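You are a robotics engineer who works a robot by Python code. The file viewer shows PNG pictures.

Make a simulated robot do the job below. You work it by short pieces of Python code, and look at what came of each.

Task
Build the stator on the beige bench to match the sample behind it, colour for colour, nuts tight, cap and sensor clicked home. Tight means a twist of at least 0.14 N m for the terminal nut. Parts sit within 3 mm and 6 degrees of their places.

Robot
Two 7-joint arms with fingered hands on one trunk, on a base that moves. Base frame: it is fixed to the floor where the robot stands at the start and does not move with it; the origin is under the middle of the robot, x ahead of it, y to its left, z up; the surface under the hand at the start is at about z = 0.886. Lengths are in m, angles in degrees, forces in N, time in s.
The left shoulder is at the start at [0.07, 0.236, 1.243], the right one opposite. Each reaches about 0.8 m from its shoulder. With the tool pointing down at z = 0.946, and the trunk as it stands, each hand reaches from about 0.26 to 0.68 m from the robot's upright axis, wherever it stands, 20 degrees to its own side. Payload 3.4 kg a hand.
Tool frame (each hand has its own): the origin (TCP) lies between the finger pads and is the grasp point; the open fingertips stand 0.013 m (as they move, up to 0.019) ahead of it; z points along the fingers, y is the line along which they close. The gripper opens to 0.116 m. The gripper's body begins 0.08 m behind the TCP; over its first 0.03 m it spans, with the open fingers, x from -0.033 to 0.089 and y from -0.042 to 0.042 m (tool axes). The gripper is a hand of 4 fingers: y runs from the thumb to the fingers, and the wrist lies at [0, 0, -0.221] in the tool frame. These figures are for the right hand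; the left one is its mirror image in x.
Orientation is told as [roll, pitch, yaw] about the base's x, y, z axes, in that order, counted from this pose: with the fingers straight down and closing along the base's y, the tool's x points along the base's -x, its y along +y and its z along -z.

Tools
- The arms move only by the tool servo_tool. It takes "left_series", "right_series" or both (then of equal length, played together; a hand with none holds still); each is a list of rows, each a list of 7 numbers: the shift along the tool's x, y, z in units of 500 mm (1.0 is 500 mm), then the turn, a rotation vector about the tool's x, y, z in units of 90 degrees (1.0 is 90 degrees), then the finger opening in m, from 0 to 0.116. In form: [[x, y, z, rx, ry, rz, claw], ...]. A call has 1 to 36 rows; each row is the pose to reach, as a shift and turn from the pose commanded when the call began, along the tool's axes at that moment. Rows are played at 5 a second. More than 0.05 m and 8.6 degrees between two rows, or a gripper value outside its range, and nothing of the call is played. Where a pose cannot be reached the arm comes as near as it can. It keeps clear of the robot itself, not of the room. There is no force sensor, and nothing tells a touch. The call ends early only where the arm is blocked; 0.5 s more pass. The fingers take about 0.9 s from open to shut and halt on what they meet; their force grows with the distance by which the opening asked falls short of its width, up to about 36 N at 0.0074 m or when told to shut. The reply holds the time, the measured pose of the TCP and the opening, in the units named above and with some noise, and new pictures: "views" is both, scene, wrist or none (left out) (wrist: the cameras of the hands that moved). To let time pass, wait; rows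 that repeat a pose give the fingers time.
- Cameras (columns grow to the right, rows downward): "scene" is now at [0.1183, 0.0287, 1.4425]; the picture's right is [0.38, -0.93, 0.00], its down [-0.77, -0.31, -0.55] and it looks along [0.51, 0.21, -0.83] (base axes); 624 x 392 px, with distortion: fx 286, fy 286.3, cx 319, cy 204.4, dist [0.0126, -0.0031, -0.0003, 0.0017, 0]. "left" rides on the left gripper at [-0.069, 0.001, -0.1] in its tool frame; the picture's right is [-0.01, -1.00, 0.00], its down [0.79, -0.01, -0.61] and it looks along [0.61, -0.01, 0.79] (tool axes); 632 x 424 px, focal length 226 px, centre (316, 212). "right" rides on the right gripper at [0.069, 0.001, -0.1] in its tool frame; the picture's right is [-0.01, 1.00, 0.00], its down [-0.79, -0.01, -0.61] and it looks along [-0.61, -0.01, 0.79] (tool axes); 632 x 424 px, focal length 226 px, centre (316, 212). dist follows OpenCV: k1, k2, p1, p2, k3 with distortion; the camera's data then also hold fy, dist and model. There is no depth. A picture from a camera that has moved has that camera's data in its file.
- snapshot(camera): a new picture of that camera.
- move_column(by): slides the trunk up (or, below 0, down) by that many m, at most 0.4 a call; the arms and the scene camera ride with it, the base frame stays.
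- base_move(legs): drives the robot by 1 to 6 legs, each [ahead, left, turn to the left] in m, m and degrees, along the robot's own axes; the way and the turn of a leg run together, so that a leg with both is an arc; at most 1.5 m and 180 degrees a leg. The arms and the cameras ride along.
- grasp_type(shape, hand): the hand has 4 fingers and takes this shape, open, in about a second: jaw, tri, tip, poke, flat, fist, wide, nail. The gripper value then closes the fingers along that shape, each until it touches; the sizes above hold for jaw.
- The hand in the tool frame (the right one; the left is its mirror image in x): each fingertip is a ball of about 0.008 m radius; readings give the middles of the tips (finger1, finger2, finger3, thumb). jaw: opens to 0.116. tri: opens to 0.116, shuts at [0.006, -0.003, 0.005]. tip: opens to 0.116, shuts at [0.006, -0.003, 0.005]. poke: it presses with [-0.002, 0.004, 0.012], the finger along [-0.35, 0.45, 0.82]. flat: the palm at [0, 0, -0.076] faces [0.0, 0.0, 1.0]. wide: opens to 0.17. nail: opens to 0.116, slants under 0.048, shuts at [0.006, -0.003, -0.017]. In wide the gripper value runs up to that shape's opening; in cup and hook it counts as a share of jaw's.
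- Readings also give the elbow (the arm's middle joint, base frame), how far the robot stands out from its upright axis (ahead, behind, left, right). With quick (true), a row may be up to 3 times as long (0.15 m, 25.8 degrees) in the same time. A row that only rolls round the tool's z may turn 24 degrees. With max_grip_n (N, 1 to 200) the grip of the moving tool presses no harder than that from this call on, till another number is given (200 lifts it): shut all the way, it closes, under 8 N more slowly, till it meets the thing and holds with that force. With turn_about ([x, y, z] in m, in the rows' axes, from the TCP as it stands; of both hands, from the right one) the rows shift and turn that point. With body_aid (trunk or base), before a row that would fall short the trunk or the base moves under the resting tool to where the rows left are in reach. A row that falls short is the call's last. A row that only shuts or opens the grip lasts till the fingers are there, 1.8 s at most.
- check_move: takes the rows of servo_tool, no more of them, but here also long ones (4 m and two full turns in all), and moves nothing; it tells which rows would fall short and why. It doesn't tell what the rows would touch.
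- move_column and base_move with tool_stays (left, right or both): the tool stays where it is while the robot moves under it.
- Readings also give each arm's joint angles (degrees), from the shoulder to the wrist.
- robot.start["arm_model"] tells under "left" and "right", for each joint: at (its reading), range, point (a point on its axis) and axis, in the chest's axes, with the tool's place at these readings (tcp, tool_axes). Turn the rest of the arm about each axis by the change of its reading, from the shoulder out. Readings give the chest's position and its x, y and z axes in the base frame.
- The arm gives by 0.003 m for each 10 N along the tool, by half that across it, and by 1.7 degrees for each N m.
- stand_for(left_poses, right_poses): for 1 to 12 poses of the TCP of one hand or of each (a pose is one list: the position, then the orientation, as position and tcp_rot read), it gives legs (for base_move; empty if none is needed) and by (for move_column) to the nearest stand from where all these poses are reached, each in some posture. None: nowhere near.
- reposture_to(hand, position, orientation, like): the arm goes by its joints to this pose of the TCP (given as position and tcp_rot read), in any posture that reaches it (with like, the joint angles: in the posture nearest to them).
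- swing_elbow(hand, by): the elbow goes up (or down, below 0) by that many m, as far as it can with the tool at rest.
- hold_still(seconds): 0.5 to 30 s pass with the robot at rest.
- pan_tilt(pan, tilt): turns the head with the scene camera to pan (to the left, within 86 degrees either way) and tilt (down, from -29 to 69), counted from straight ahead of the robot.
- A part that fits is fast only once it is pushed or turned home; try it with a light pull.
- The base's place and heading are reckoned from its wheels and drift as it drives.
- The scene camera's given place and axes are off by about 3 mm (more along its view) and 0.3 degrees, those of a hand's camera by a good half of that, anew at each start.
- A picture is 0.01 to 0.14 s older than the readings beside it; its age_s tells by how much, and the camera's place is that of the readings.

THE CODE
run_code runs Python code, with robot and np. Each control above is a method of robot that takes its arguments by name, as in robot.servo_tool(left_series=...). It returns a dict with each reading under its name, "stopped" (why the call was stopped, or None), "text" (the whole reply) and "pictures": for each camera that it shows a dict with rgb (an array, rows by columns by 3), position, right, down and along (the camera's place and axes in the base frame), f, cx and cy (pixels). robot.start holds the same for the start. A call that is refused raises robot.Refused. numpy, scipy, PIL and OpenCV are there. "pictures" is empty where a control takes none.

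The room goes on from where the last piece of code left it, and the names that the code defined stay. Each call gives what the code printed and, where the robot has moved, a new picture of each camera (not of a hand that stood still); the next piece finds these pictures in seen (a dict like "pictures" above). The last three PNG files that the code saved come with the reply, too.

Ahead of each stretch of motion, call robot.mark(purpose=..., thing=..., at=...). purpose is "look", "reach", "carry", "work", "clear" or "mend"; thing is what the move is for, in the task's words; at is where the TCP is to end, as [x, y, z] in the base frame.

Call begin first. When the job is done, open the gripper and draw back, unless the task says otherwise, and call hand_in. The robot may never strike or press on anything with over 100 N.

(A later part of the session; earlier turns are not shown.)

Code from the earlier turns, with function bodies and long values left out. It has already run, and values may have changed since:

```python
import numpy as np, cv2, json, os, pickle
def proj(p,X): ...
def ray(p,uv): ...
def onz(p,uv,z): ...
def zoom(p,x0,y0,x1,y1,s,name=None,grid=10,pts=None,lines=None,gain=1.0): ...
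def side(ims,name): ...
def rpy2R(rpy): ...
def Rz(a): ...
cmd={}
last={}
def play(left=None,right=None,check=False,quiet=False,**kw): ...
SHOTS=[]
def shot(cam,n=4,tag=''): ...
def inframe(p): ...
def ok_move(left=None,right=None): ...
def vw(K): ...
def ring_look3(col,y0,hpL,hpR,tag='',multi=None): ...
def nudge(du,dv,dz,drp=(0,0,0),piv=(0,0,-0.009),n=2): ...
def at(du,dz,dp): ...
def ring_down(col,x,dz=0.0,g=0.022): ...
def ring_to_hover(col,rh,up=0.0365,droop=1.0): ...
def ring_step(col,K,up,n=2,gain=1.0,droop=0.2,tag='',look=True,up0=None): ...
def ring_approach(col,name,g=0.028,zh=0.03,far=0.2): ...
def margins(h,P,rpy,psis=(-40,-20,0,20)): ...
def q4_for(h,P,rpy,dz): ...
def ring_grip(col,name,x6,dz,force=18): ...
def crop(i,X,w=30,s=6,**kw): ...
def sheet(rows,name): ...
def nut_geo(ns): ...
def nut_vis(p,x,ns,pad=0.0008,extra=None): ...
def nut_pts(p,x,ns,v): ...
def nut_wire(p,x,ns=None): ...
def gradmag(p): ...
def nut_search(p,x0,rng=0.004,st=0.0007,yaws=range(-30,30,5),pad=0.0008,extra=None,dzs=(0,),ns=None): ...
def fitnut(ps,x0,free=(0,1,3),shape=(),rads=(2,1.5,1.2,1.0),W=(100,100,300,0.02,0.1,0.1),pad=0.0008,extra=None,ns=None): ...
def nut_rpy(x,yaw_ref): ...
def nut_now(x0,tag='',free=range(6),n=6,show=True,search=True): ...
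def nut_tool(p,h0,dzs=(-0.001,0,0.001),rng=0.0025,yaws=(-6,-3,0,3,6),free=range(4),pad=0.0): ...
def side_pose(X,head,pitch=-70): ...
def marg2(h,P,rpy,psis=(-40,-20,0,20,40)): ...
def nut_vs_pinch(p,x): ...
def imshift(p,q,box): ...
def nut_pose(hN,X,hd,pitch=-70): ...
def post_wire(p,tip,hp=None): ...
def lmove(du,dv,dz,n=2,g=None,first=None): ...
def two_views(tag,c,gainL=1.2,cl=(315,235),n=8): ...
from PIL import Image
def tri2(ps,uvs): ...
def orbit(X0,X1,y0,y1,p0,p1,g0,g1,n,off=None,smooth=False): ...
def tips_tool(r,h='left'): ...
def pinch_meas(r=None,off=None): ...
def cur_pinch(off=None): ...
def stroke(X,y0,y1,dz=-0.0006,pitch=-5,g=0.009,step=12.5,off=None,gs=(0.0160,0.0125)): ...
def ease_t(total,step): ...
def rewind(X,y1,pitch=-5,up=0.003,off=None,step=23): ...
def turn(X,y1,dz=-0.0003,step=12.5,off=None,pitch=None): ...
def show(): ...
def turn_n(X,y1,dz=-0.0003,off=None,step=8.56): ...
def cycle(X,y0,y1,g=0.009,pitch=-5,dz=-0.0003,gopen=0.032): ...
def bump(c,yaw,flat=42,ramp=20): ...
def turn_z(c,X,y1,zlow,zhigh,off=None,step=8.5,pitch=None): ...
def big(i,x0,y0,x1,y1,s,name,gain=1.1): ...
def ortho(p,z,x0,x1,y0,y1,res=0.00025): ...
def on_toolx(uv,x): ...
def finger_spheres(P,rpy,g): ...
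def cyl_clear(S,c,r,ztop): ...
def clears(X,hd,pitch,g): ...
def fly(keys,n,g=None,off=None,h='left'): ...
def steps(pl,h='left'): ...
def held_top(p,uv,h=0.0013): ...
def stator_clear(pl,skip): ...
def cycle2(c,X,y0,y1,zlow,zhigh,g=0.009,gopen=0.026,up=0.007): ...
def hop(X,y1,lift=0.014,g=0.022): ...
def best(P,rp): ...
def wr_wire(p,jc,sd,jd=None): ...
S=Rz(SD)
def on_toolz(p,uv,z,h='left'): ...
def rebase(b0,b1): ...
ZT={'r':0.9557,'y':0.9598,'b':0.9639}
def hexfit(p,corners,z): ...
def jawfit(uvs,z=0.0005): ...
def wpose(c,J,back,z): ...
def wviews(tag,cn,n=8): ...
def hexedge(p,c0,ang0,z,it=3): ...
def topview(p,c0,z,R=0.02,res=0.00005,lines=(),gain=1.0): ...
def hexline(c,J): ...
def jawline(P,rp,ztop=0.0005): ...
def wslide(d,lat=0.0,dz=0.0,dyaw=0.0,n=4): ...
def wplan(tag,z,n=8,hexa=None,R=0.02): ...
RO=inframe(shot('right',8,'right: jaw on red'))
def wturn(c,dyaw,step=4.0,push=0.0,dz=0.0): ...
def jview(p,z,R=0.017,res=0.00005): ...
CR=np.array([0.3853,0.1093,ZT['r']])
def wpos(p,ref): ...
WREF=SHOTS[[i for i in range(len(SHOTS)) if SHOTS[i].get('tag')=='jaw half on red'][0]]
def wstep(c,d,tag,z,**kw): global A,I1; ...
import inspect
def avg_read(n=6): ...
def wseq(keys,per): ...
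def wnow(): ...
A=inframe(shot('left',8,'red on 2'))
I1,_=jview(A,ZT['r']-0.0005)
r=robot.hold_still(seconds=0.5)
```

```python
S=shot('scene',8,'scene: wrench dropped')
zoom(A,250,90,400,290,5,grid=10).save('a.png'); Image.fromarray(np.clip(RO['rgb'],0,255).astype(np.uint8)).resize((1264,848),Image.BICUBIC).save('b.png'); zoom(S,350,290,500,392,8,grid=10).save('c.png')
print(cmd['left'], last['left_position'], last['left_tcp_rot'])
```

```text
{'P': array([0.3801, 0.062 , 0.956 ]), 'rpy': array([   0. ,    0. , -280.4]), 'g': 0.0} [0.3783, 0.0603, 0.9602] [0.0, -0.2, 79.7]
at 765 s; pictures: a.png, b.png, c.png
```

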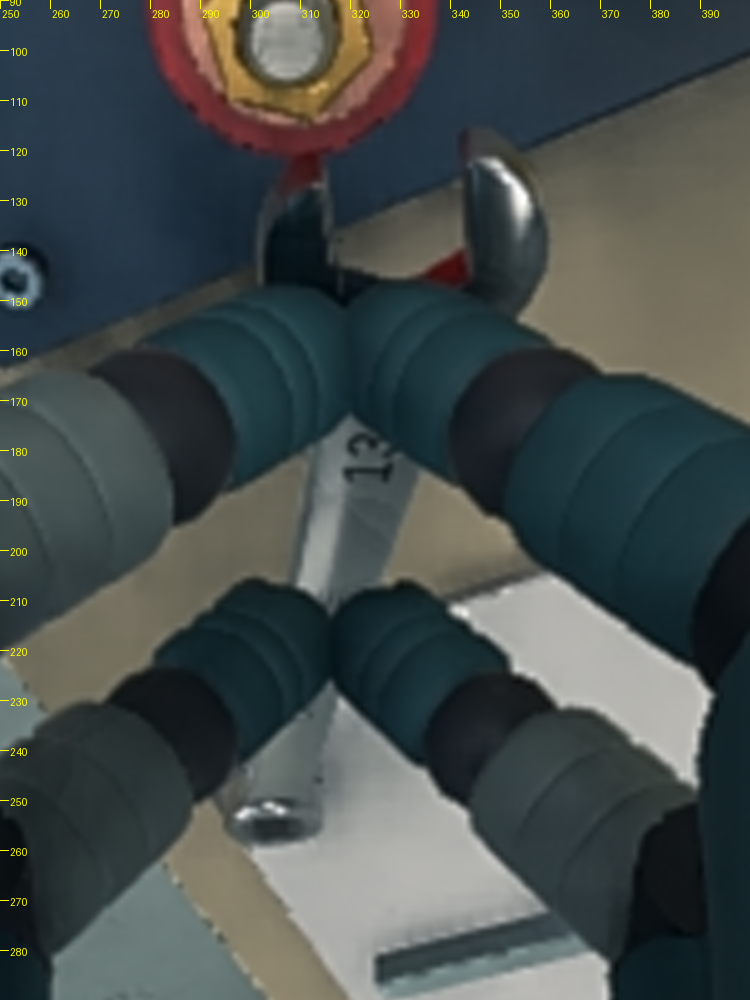

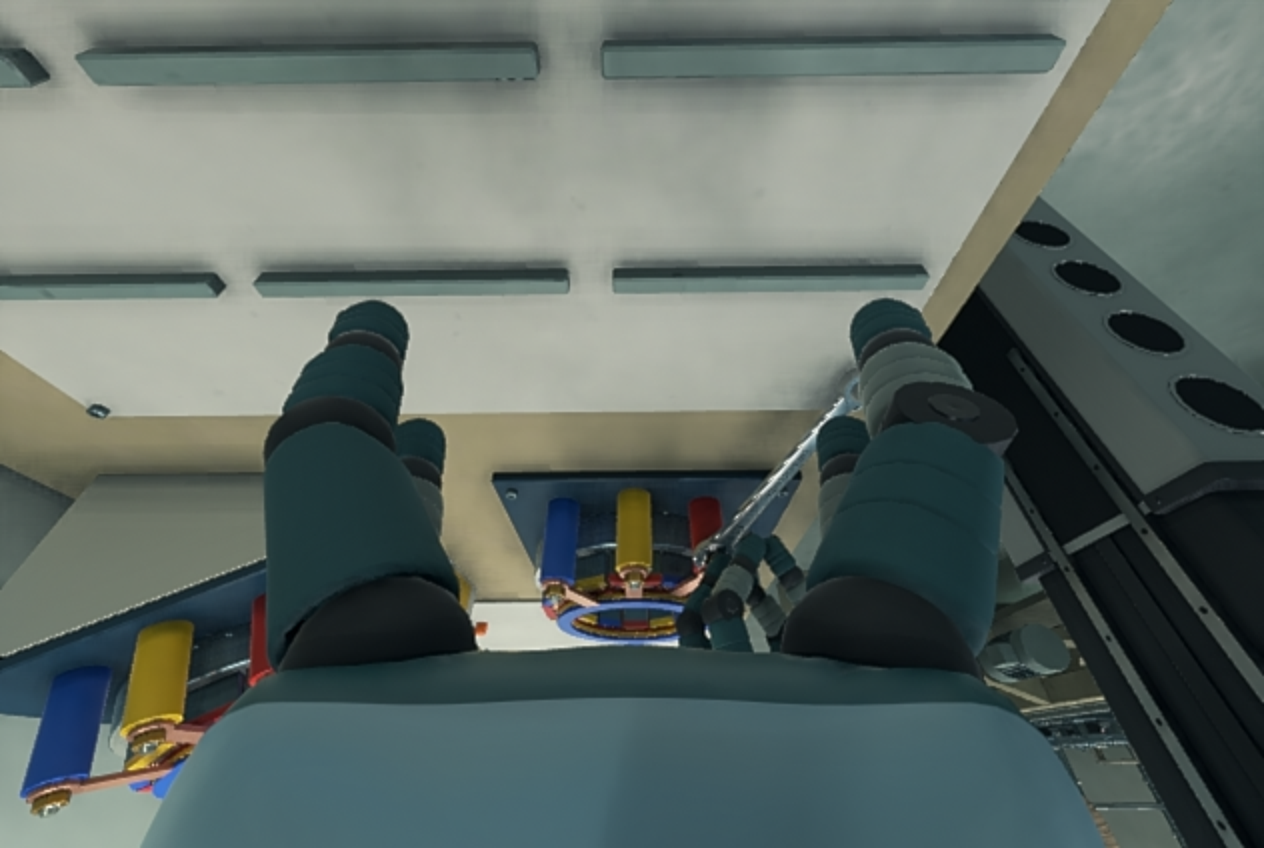

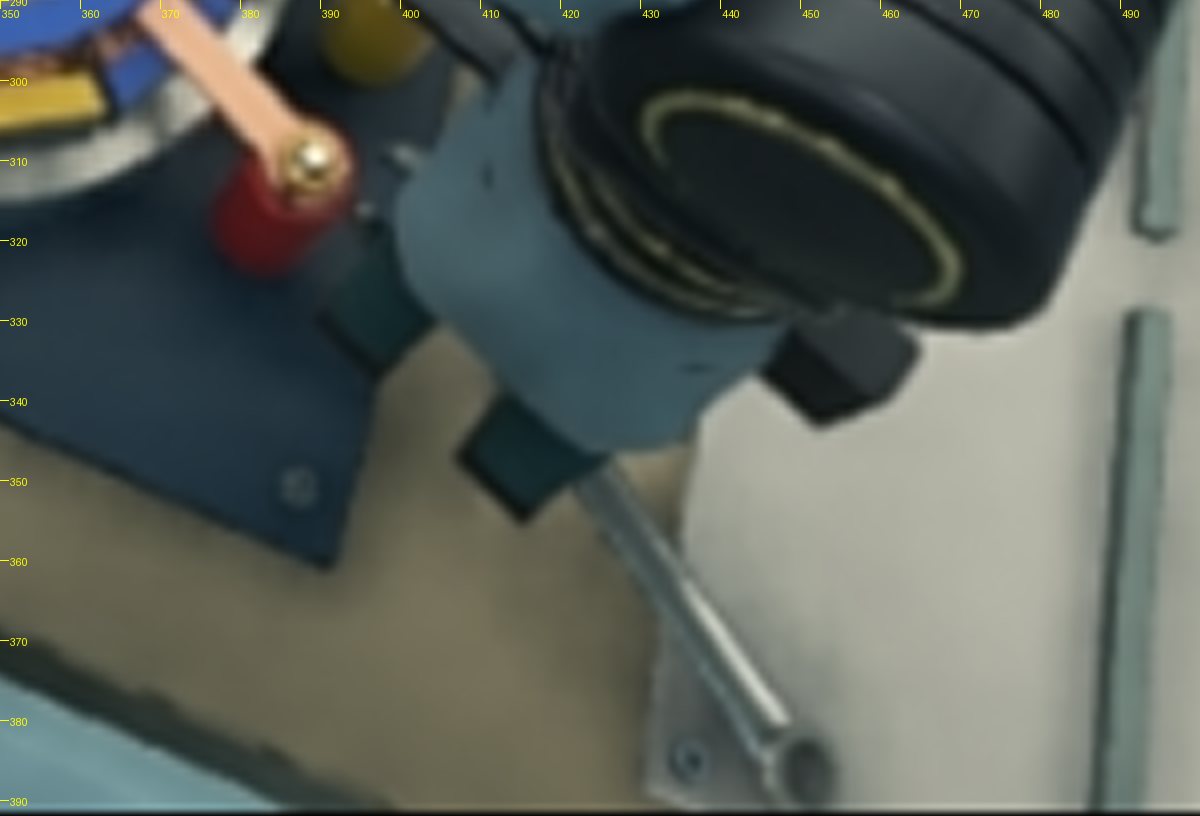

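```python
zoom(RO,325,170,445,330,7,grid=10,gain=1.3).save('a.png')
zoom(RO,335,245,405,315,14,grid=5,gain=1.6).save('b.png')
print(RO['position'],A['position'],S['position'])
for nm,p,uv in (('S ring',S,(450.3,386.5)),('A ring',A,(304.5,254.5))):
    for z in (0.885,0.89,0.895): print(nm,z,np.ravel(onz(p,uv,z)).round(4))
print(tri2(S,(450.3,386.5),A,(304.5,254.5)))
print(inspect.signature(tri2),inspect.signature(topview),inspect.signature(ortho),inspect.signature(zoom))
```

```text
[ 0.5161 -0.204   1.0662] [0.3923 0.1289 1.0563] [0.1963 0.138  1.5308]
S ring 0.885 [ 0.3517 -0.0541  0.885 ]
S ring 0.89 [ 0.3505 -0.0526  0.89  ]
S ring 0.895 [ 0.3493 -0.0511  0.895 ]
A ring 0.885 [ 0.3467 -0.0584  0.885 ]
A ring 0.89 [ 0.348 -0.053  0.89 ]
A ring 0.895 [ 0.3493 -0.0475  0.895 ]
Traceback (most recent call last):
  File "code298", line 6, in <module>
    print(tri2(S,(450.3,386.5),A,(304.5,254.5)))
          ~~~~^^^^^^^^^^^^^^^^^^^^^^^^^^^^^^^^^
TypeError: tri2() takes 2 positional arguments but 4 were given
at 765 s; pictures: a.png, b.png
```

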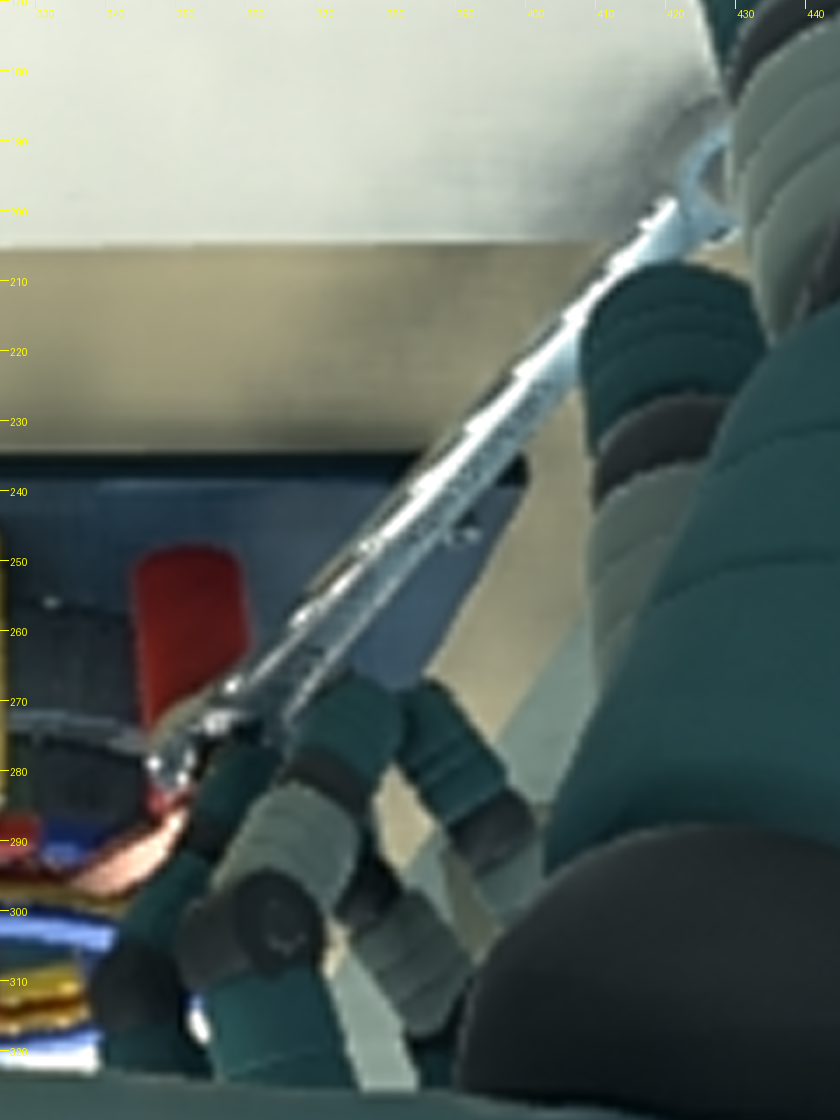

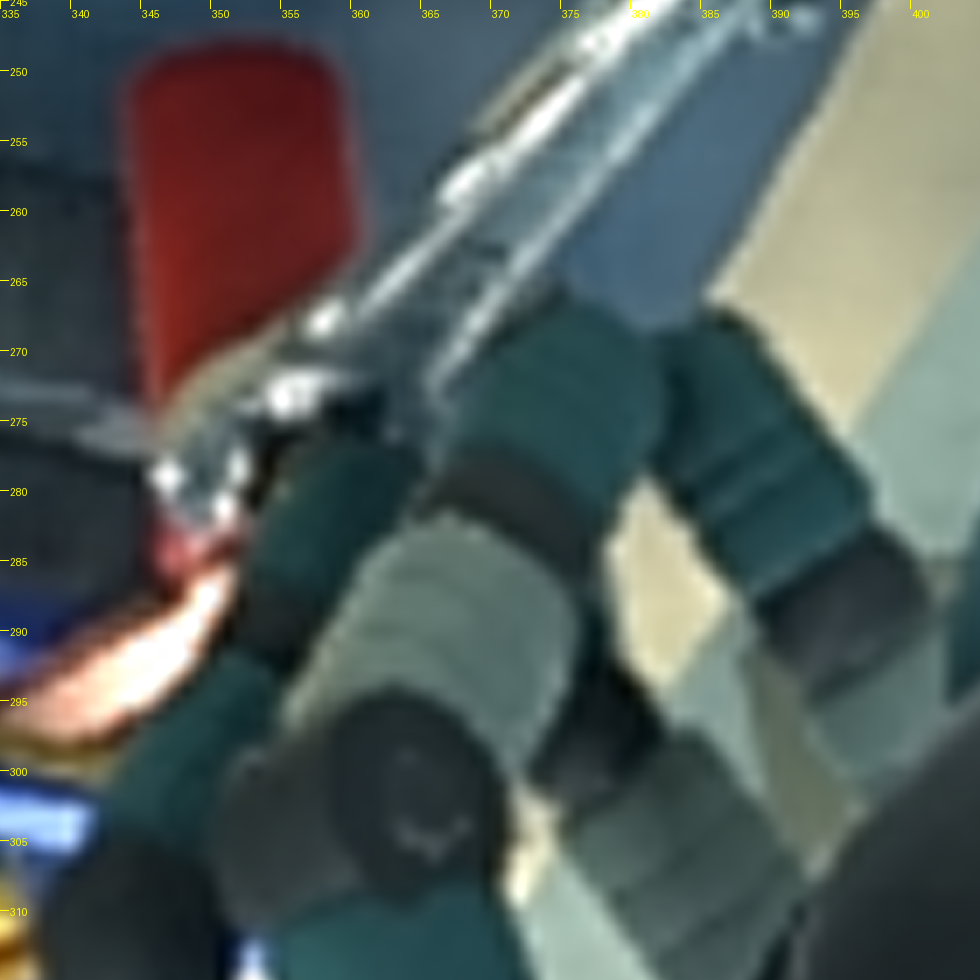

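```python
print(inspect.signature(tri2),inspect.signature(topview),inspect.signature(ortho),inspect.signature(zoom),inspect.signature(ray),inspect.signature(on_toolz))
def tri(obs):
    Am=np.zeros((3,3));b=np.zeros(3)
    for p,uv in obs:
        o=np.array(p['position']); X=np.ravel(onz(p,uv,0.8)); d=(X-o)/np.linalg.norm(X-o); M=np.eye(3)-np.outer(d,d); Am+=M; b+=M@o
    X=np.linalg.solve(Am,b); return X,[np.round(proj(p,X)[0]-uv,1).tolist() for p,uv in obs]
print('ring',tri([(S,(450.3,386.5)),(A,(304.5,254.5)),(RO,(429,196.5))]))
print('right tip',tri([(A,(346,119)),(RO,(349,282)),(S,(399.5,309.5))]))
print('left tip',tri([(A,(311,123)),(S,(395.5,316))]))
# free wrench in hand: ring centre & tips in tool frame
for uv in ((317.7,302),(277,75),(321,62)): print(uv,on_toolz(None,uv,0.0005).round(4))
Pm=np.array(last['left_position']); Rm=rpy2R(np.array(last['left_tcp_rot']))
for t in last['left_fingertips']: print((Pm+Rm@np.array(t)).round(4), proj(A,Pm+Rm@np.array(t)).round(1), proj(RO,Pm+Rm@np.array(t)).round(1))
print(proj(RO,CR), proj(A,CR), proj(S,CR))
zoom(A,280,95,370,200,10,grid=5,gain=1.8).save('a.png')
```

```text
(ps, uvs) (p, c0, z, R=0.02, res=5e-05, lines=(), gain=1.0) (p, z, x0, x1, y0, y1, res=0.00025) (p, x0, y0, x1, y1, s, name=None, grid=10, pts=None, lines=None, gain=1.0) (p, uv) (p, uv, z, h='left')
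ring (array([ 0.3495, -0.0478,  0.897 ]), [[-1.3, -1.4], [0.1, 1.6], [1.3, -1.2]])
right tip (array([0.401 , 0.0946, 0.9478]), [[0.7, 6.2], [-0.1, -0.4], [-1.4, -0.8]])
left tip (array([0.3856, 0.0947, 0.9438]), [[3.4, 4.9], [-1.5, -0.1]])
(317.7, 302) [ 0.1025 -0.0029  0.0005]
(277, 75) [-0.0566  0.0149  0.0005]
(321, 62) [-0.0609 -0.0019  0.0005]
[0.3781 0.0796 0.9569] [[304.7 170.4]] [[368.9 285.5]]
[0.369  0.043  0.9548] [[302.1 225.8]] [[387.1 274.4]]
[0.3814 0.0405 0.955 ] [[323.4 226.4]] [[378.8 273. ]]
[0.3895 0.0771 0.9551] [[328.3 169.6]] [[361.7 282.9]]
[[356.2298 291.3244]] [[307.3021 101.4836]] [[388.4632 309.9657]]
at 765 s; pictures: a.png
```

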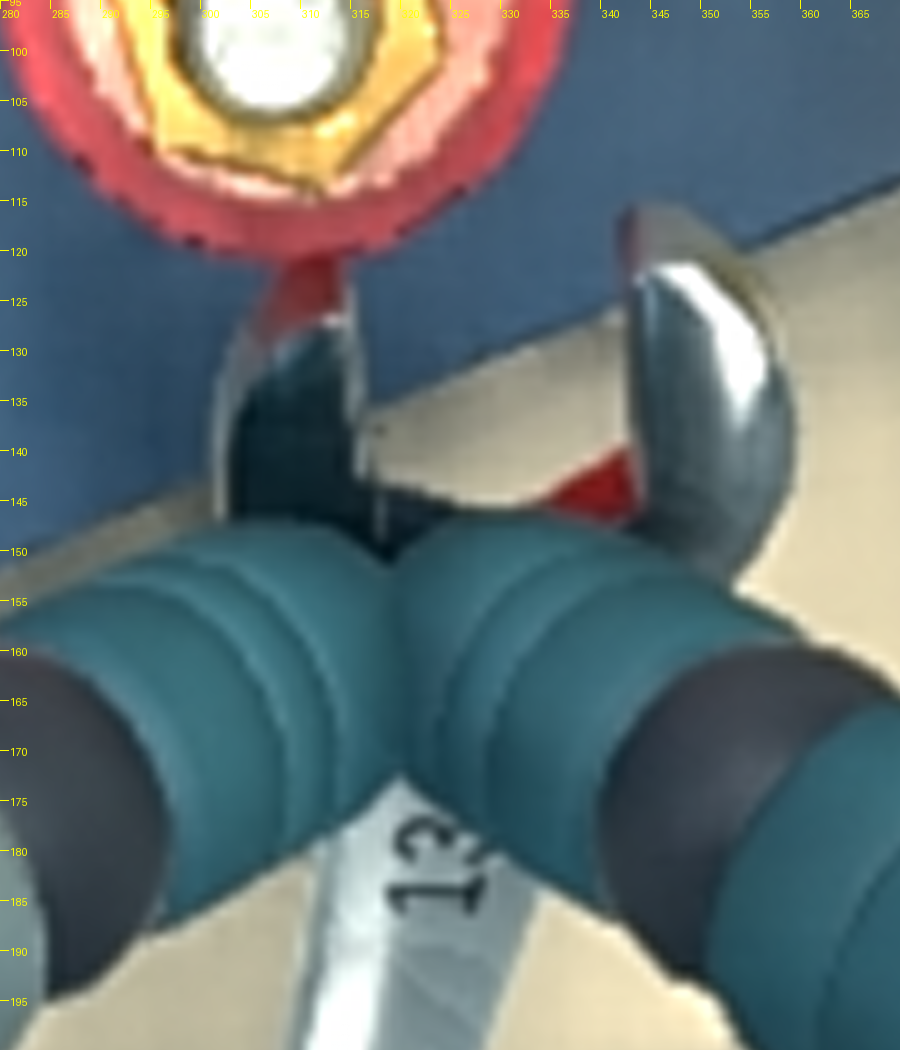

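```python
cc=cmd['left']; P0=cc['P'].copy(); rp=cc['rpy'].copy(); bk=-Rz(77)[:,0]
pl=[(P0+[0,0,0.003]+bk*0.001,rp,0.0),(P0+[0,0,0.007]+bk*0.002,rp,0.0),(P0+[0,0,0.011]+bk*0.004,rp,0.0),(P0+[0,0,0.014]+bk*0.008,rp,0.012),(P0+[0,0,0.015]+bk*0.013,rp,0.026),(P0+[0,0,0.015]+bk*0.016,rp,0.036)]
ok_move(pl)
robot.mark(purpose='mend',thing='wrench',at=pl[-1][0].tolist())
r=play(pl)
A=inframe(shot('left',8,'wrench leaning')); RO=inframe(shot('right',8,'right: wrench leaning')); S=shot('scene',8,'scene: wrench leaning')
zoom(A,260,60,380,280,5,grid=10,gain=1.3).save('a.png'); zoom(RO,325,170,445,330,7,grid=10,gain=1.3).save('b.png'); zoom(S,350,290,500,392,8,grid=10).save('c.png')
```

```text
left t 766.4 pos [0.3759, 0.0474, 0.9721] rot [0.0, 0.0, 79.6] gap 0.0353 | cmd [0.3765 0.0464 0.971 ] [   0.     0.  -280.4] q [71.9, -3.5, -102.0, 99.5, 70.1, -82.7, -97.7] chestz 1.3312
at 766 s; pictures: scene, left, a.png, b.png, c.png
```

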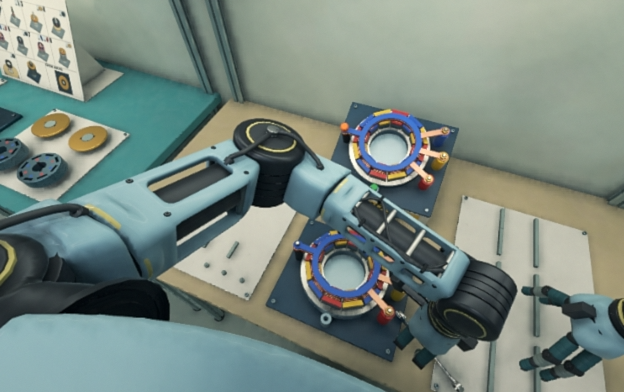

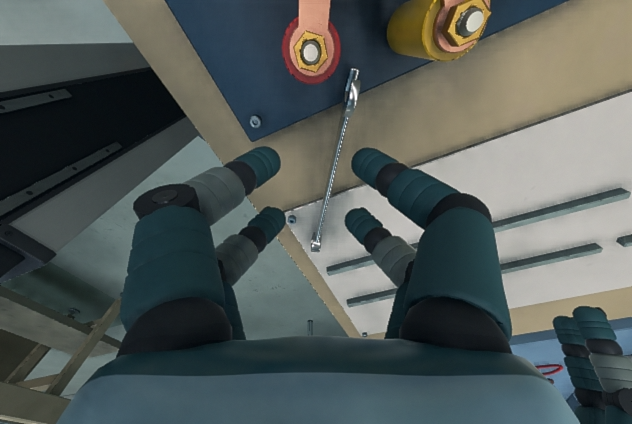

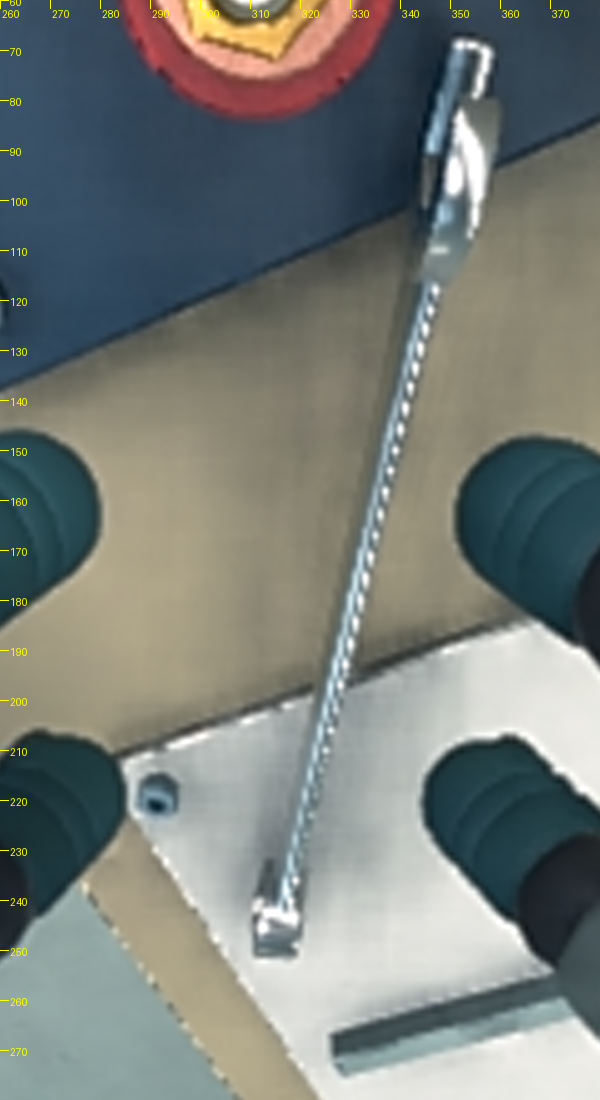

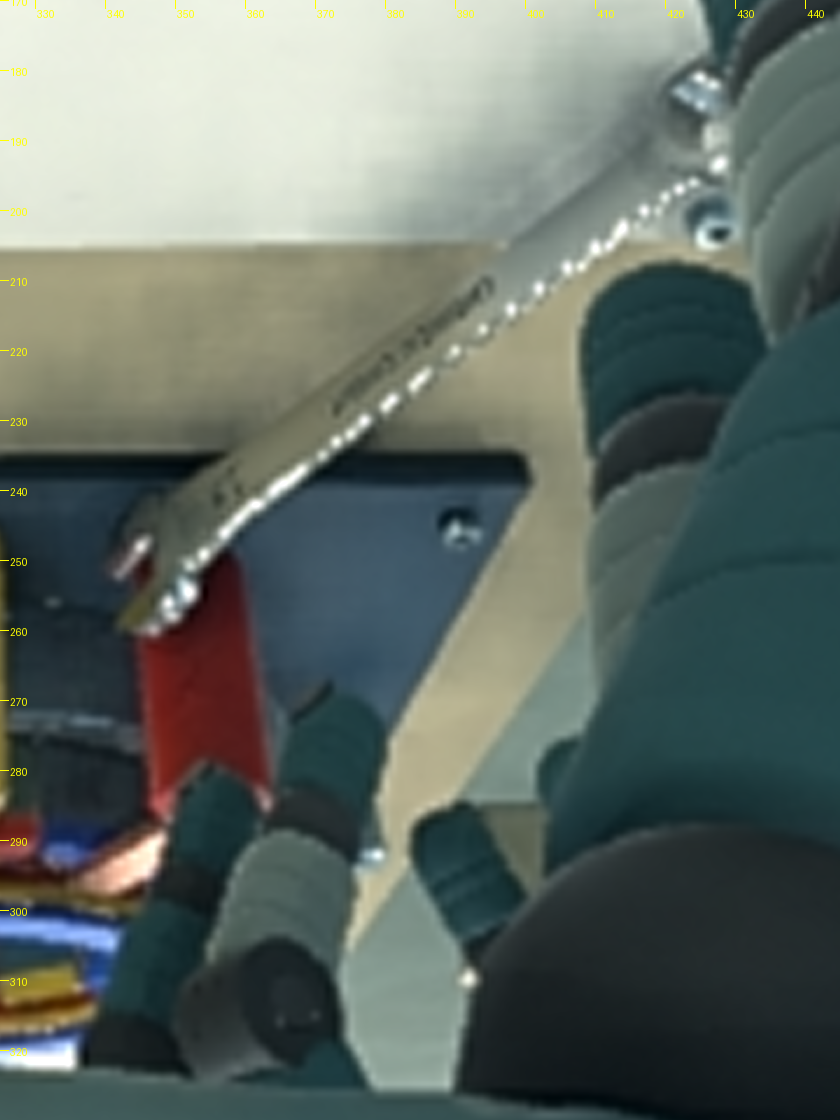

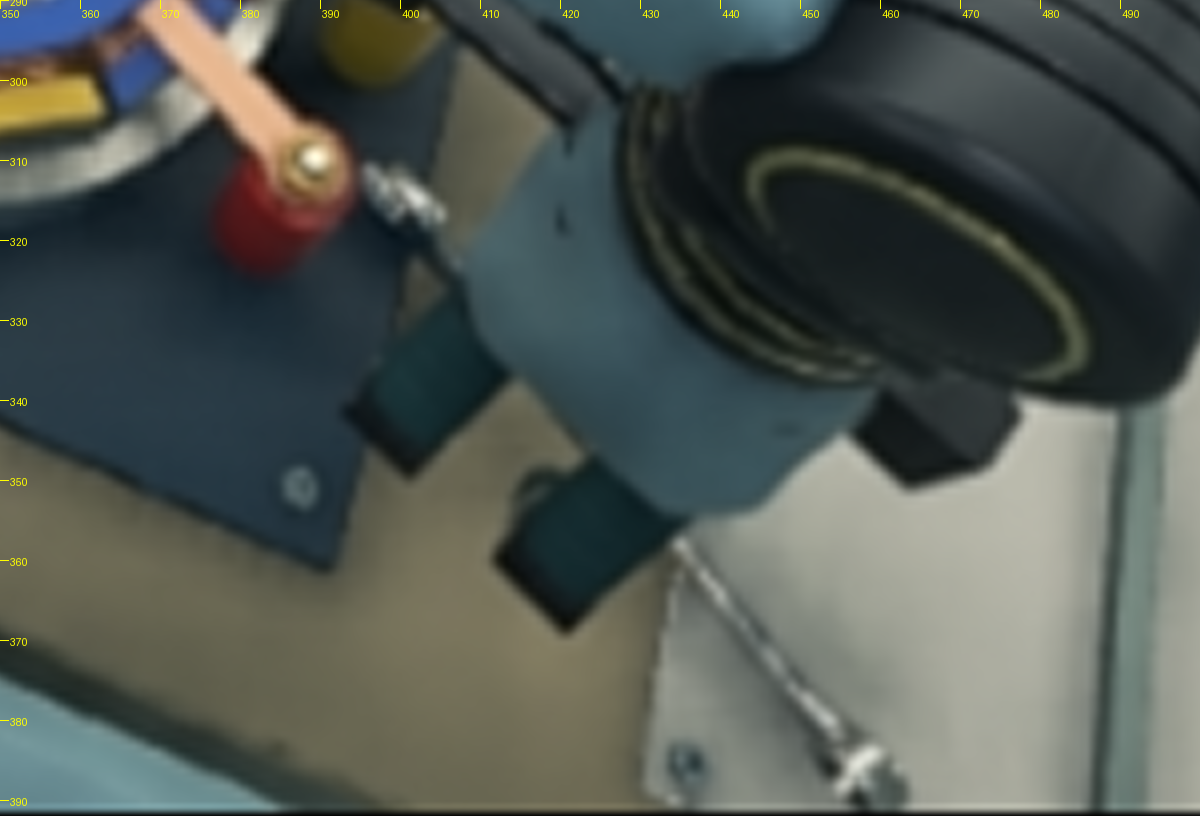

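```python
r=robot.hold_still(seconds=0.6); last.update(r)
A=inframe(shot('left',8,'wrench on edge')); RO=inframe(shot('right',8,'right: wrench on edge')); S=shot('scene',8,'scene: wrench on edge')
zoom(A,260,60,380,280,5,grid=10,gain=1.3).save('a.png'); zoom(RO,325,170,445,280,8,grid=10,gain=1.3).save('b.png'); zoom(S,350,290,500,392,8,grid=10).save('c.png')
```

```text
at 767 s; pictures: scene, a.png, b.png, c.png
```

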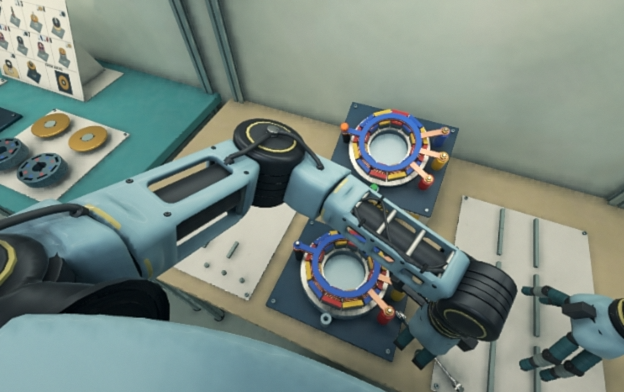

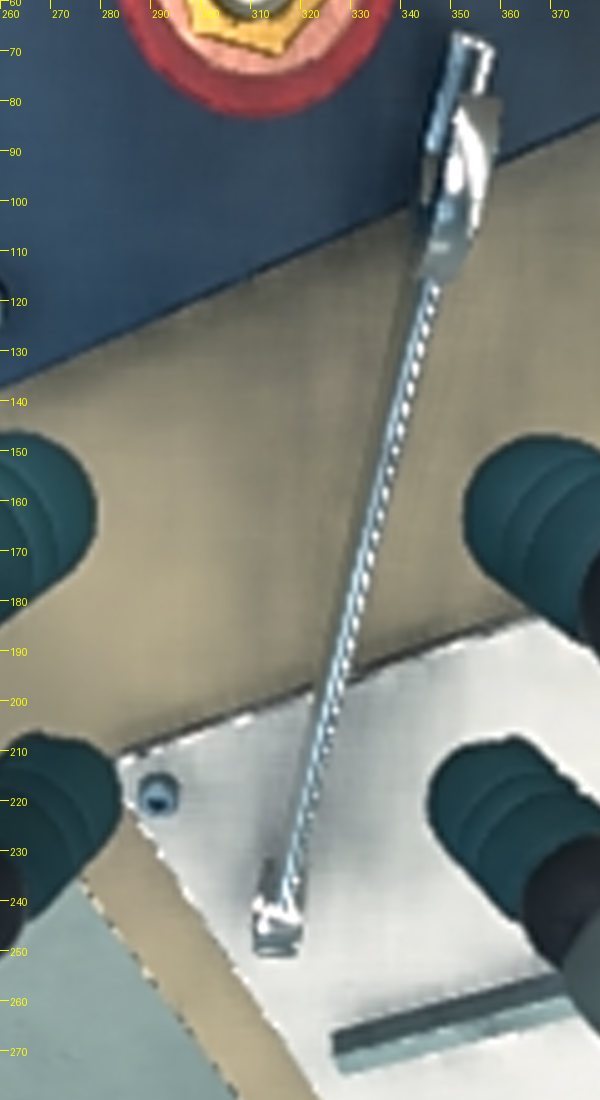

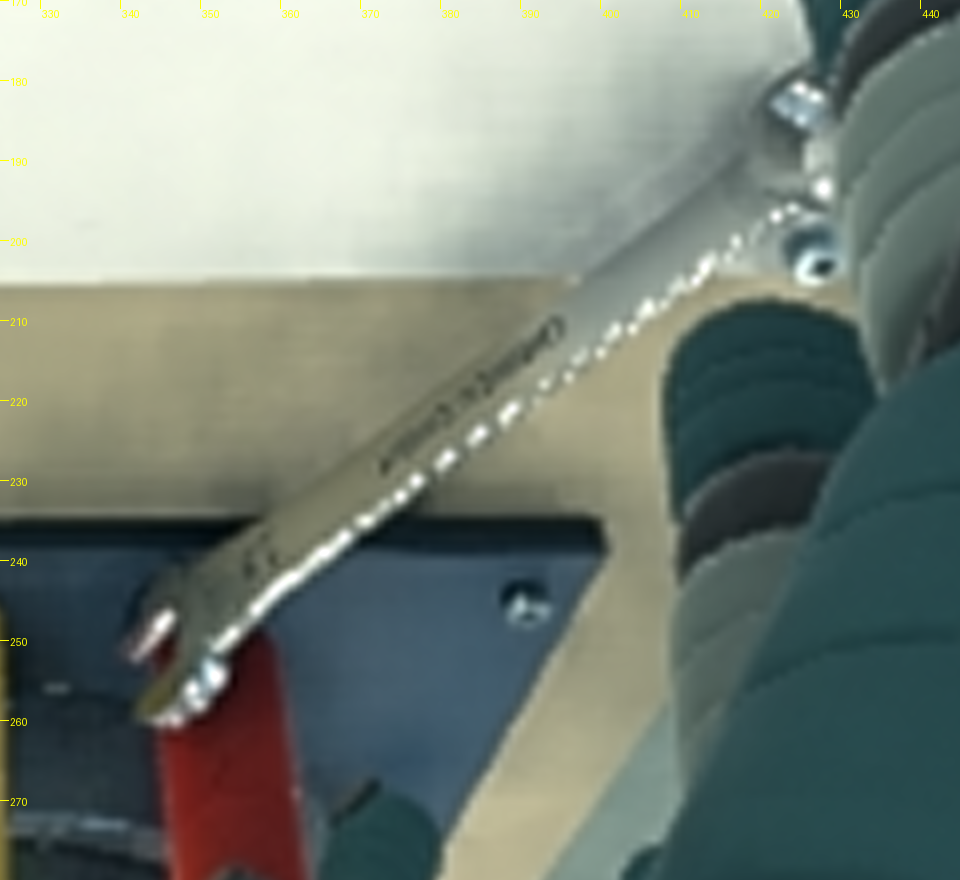

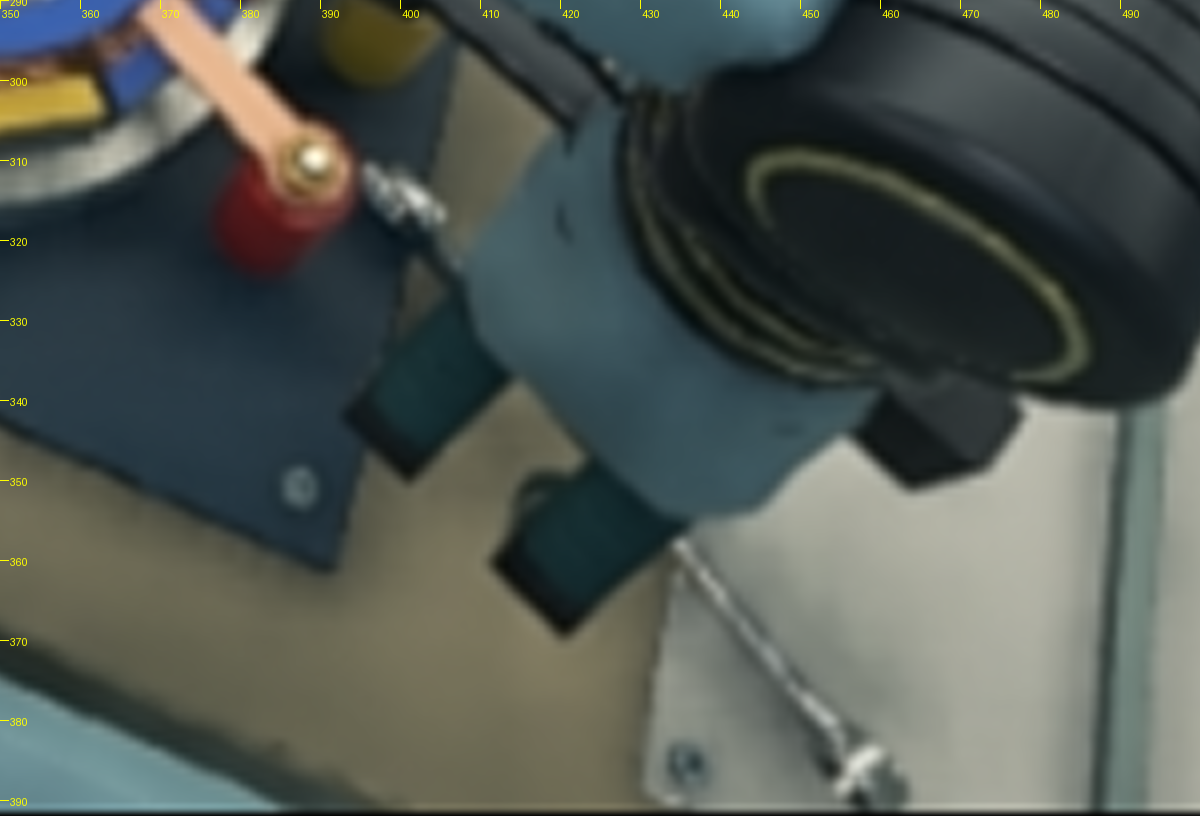

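```python
print('lower tip',tri([(A,(354.5,68.5)),(RO,(341.5,251.5))]))
print('upper tip',tri([(A,(356,81)),(RO,(343.5,259.5))]))
print('ring top',tri([(A,(315.3,244)),(RO,(428,193)),(S,(459,386))]))
print('plate corner',tri([(A,(250,141)),(RO,(400.5,238.5)),(S,(391.3,361))]))
print('plate screw',tri([(A,(255.5,122)),(RO,(390.7,246)),(S,(387.3,351))]))
print('board screw',tri([(A,(291.5,219.5)),(RO,(426.5,202.5)),(S,(436,385.3))]))
for z in (0.89,0.905): 
    print(z,[np.ravel(onz(A,uv,z)).round(4).tolist() for uv in ((346,118),(331,180),(318,238))])
I=ortho(A,0.893,0.29,0.47,-0.09,0.14,0.00025)
print(type(I)); 
(I if isinstance(I,Image.Image) else Image.fromarray(I)).save('a.png')
print([ (i,s[0] if isinstance(s,tuple) else s.get('tag')) for i,s in list(enumerate(SHOTS))[-40:]] if isinstance(SHOTS,list) else type(SHOTS))
```

```text
lower tip (array([0.4097, 0.0937, 0.9013]), [[-1.0, 0.7], [-0.5, 0.1]])
upper tip (array([0.4086, 0.0891, 0.9167]), [[-0.3, 0.2], [-0.1, 0.0]])
ring top (array([ 0.3588, -0.0581,  0.9031]), [[0.6, 1.0], [2.3, -1.1], [-1.3, -1.5]])
plate corner (array([0.3247, 0.0569, 0.8888]), [[0.9, -0.6], [0.7, 0.1], [-0.0, -0.1]])
plate screw (array([0.335 , 0.0719, 0.8944]), [[-0.1, -0.5], [0.4, -0.1], [0.1, -0.2]])
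board screw (array([ 0.3381, -0.0293,  0.89  ]), [[-0.0, -0.4], [1.1, -0.2], [-0.0, -0.6]])
0.89 [[0.4031, 0.0614, 0.89], [0.3846, 0.0096, 0.89], [0.3607, -0.0609, 0.89]]
0.905 [[0.4019, 0.0657, 0.905], [0.385, 0.0182, 0.905], [0.363, -0.0465, 0.905]]
<class 'PIL.Image.Image'>
[(306, 'red stroke 7'), (307, 'red stroke 7b'), (308, 'yellow again'), (309, 'yellow stroke 6'), (310, 'yellow odd'), (311, 'right: yellow odd'), (312, 'blue again'), (313, 'blue stroke 7'), (314, 'blue stroke 7b'), (315, 'hover wrench'), (316, 'around wrench'), (317, 'wrench gripped'), (318, 'wrench lifted'), (319, 'wrench carried'), (320, 'wrench near red'), (321, 'wrench near red'), (322, 'right: wrench near red'), (323, 'jaw before red'), (324, 'right: jaw before red'), (325, 'jaw half on red'), (326, 'jaw on red'), (327, 'right: jaw on red'), (328, 'red wrench 1'), (329, 'red wrench 2'), (330, 'red wrench 3'), (331, 'red wrench 4'), (332, 'red wrench 5'), (333, 'red 56'), (334, 'red re-engage'), (335, 'red on 2'), (336, 'wrench dropped'), (337, 'right: wrench dropped'), (338, 'scene: wrench dropped'), (339, 'scene: wrench dropped'), (340, 'wrench leaning'), (341, 'right: wrench leaning'), (342, 'scene: wrench leaning'), (343, 'wrench on edge'), (344, 'right: wrench on edge'), (345, 'scene: wrench on edge')]
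at 767 s; pictures: a.png
```

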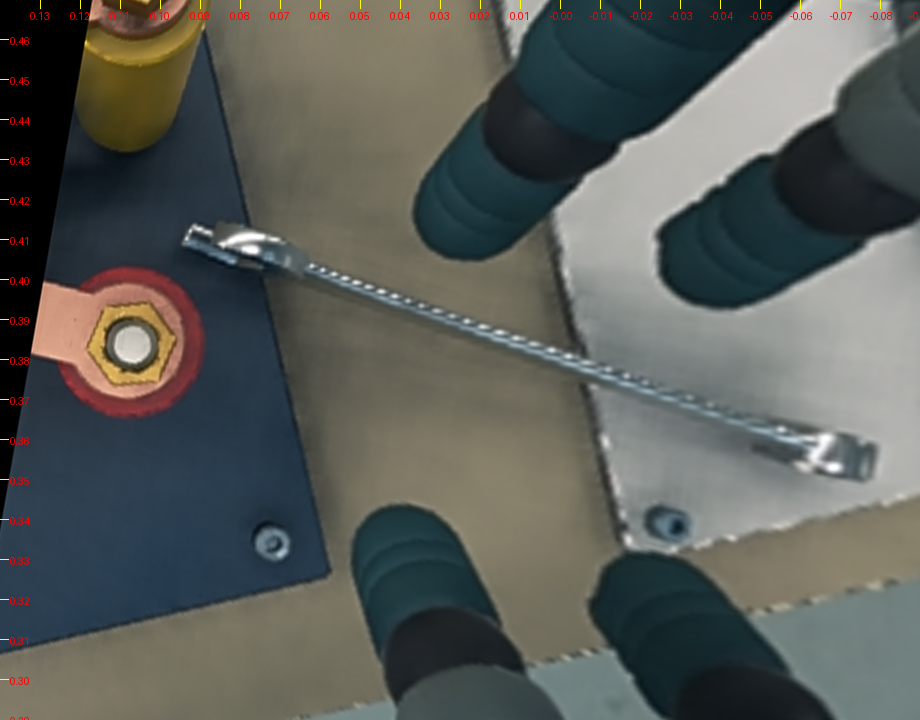

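```python
import types
fs=[(k,v) for k,v in globals().items() if isinstance(v,types.FunctionType)]
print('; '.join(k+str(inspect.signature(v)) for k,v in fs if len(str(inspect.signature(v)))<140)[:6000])
print(last['right_joint angles'],last['right_shape'],last['right_finger_gap'],cmd['right'])
print([ (j['range']) for j in robot.start['arm_model']['right']['joints']] if 'joints' in robot.start['arm_model']['right'] else robot.start['arm_model']['right'])
```

```text
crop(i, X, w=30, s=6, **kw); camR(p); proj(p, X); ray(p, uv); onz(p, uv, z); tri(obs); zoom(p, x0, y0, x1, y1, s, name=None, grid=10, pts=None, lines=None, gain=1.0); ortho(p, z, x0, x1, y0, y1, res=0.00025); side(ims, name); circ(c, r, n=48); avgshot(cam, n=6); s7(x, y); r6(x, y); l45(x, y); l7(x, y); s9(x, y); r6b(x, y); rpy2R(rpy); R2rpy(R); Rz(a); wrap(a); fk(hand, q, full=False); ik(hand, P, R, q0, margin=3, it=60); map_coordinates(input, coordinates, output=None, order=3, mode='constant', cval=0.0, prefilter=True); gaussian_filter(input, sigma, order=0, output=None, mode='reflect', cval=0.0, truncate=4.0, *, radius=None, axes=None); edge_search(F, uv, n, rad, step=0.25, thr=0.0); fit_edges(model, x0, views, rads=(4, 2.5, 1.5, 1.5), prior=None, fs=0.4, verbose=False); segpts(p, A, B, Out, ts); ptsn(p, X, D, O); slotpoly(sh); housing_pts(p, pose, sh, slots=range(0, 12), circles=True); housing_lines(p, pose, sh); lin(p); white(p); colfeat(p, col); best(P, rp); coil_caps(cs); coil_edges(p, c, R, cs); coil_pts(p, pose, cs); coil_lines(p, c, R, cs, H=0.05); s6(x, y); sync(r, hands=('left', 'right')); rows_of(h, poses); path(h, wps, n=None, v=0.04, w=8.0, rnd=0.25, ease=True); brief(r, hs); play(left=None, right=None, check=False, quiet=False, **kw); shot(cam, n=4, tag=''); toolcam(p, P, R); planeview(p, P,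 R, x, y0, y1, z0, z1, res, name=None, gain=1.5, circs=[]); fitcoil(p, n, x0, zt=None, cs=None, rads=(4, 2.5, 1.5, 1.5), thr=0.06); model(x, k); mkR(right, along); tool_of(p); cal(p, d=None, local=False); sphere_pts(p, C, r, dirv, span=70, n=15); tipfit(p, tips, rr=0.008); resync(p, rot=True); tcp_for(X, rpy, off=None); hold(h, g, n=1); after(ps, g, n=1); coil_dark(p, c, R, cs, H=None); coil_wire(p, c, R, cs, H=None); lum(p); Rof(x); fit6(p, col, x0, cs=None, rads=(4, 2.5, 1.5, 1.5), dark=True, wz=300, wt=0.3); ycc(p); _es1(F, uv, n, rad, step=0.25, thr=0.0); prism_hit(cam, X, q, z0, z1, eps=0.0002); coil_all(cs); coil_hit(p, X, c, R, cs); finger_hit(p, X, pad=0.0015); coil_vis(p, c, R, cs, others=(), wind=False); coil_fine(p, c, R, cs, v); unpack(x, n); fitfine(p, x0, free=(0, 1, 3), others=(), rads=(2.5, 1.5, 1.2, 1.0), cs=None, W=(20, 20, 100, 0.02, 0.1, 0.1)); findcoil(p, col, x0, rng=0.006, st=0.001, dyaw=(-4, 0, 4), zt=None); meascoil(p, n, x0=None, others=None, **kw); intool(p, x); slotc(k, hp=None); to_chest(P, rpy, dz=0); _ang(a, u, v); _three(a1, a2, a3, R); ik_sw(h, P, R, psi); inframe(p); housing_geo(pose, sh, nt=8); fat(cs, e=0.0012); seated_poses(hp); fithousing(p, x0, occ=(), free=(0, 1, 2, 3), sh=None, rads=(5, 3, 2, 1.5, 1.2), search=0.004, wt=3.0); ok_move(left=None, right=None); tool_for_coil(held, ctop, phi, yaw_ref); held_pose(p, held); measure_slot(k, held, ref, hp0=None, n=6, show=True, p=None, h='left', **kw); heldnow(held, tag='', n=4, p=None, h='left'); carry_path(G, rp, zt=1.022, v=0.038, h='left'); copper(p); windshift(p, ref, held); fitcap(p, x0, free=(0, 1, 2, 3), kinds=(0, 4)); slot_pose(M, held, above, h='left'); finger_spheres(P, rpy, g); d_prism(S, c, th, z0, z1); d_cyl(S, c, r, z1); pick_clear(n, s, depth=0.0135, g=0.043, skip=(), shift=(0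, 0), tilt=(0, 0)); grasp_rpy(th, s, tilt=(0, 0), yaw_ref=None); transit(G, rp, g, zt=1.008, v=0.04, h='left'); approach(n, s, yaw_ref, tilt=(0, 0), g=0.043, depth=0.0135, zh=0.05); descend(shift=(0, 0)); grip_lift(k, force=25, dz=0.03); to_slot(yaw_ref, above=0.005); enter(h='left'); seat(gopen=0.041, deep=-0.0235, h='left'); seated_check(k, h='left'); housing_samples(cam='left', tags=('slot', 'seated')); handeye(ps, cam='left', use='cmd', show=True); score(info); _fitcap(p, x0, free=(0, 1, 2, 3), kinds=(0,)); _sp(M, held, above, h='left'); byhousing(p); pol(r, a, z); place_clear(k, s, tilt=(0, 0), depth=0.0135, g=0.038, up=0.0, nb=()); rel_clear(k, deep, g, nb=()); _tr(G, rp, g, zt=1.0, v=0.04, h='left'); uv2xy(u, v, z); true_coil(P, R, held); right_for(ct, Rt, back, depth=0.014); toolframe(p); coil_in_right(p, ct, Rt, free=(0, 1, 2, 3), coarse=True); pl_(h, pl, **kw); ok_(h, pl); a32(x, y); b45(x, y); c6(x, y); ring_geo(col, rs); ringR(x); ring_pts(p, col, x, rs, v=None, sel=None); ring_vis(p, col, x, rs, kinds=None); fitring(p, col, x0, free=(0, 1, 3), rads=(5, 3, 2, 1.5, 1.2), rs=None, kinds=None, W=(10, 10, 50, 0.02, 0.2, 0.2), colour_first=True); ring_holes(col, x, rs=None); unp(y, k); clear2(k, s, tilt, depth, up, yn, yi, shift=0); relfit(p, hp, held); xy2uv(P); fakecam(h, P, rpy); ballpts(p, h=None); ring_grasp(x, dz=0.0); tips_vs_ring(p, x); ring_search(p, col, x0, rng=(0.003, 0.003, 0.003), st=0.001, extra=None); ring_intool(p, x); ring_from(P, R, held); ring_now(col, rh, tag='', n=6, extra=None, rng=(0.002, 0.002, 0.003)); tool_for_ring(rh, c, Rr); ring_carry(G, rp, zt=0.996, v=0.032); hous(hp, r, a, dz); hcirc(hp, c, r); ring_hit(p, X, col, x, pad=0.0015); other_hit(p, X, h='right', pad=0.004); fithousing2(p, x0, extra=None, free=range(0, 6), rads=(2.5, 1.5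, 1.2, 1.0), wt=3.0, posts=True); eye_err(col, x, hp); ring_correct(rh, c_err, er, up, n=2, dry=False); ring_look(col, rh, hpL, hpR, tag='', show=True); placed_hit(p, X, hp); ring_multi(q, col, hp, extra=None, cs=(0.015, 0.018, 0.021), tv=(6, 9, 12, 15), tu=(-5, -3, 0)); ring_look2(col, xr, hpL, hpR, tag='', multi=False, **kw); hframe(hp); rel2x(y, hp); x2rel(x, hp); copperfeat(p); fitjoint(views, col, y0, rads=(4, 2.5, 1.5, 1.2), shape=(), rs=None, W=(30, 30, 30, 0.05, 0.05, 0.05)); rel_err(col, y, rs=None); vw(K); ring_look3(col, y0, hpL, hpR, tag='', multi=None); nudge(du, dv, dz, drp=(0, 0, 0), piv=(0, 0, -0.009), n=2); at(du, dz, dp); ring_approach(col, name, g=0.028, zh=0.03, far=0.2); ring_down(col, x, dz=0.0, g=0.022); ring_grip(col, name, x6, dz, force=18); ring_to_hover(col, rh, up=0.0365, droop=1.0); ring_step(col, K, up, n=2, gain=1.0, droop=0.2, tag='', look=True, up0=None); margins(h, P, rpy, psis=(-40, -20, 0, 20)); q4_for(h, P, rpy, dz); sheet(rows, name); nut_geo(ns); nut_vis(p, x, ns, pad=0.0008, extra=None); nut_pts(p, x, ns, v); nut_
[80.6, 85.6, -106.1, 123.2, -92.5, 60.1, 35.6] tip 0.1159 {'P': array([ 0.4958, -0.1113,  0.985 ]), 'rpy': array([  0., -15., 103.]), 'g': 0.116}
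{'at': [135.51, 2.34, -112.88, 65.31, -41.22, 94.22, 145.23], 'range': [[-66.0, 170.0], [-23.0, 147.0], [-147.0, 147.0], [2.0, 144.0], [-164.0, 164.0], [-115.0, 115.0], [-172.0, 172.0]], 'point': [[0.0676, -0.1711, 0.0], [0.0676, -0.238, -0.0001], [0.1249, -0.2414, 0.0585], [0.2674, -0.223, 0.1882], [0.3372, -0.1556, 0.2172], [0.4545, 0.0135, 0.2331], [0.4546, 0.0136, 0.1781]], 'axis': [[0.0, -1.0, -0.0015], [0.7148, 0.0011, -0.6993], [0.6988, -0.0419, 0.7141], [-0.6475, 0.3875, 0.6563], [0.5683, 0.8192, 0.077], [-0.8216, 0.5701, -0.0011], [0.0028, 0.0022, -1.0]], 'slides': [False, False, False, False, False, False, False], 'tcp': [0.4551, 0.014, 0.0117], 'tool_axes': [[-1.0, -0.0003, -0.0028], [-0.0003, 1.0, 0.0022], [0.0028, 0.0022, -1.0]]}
at 767 s; pictures: none, as the robot has not moved
```

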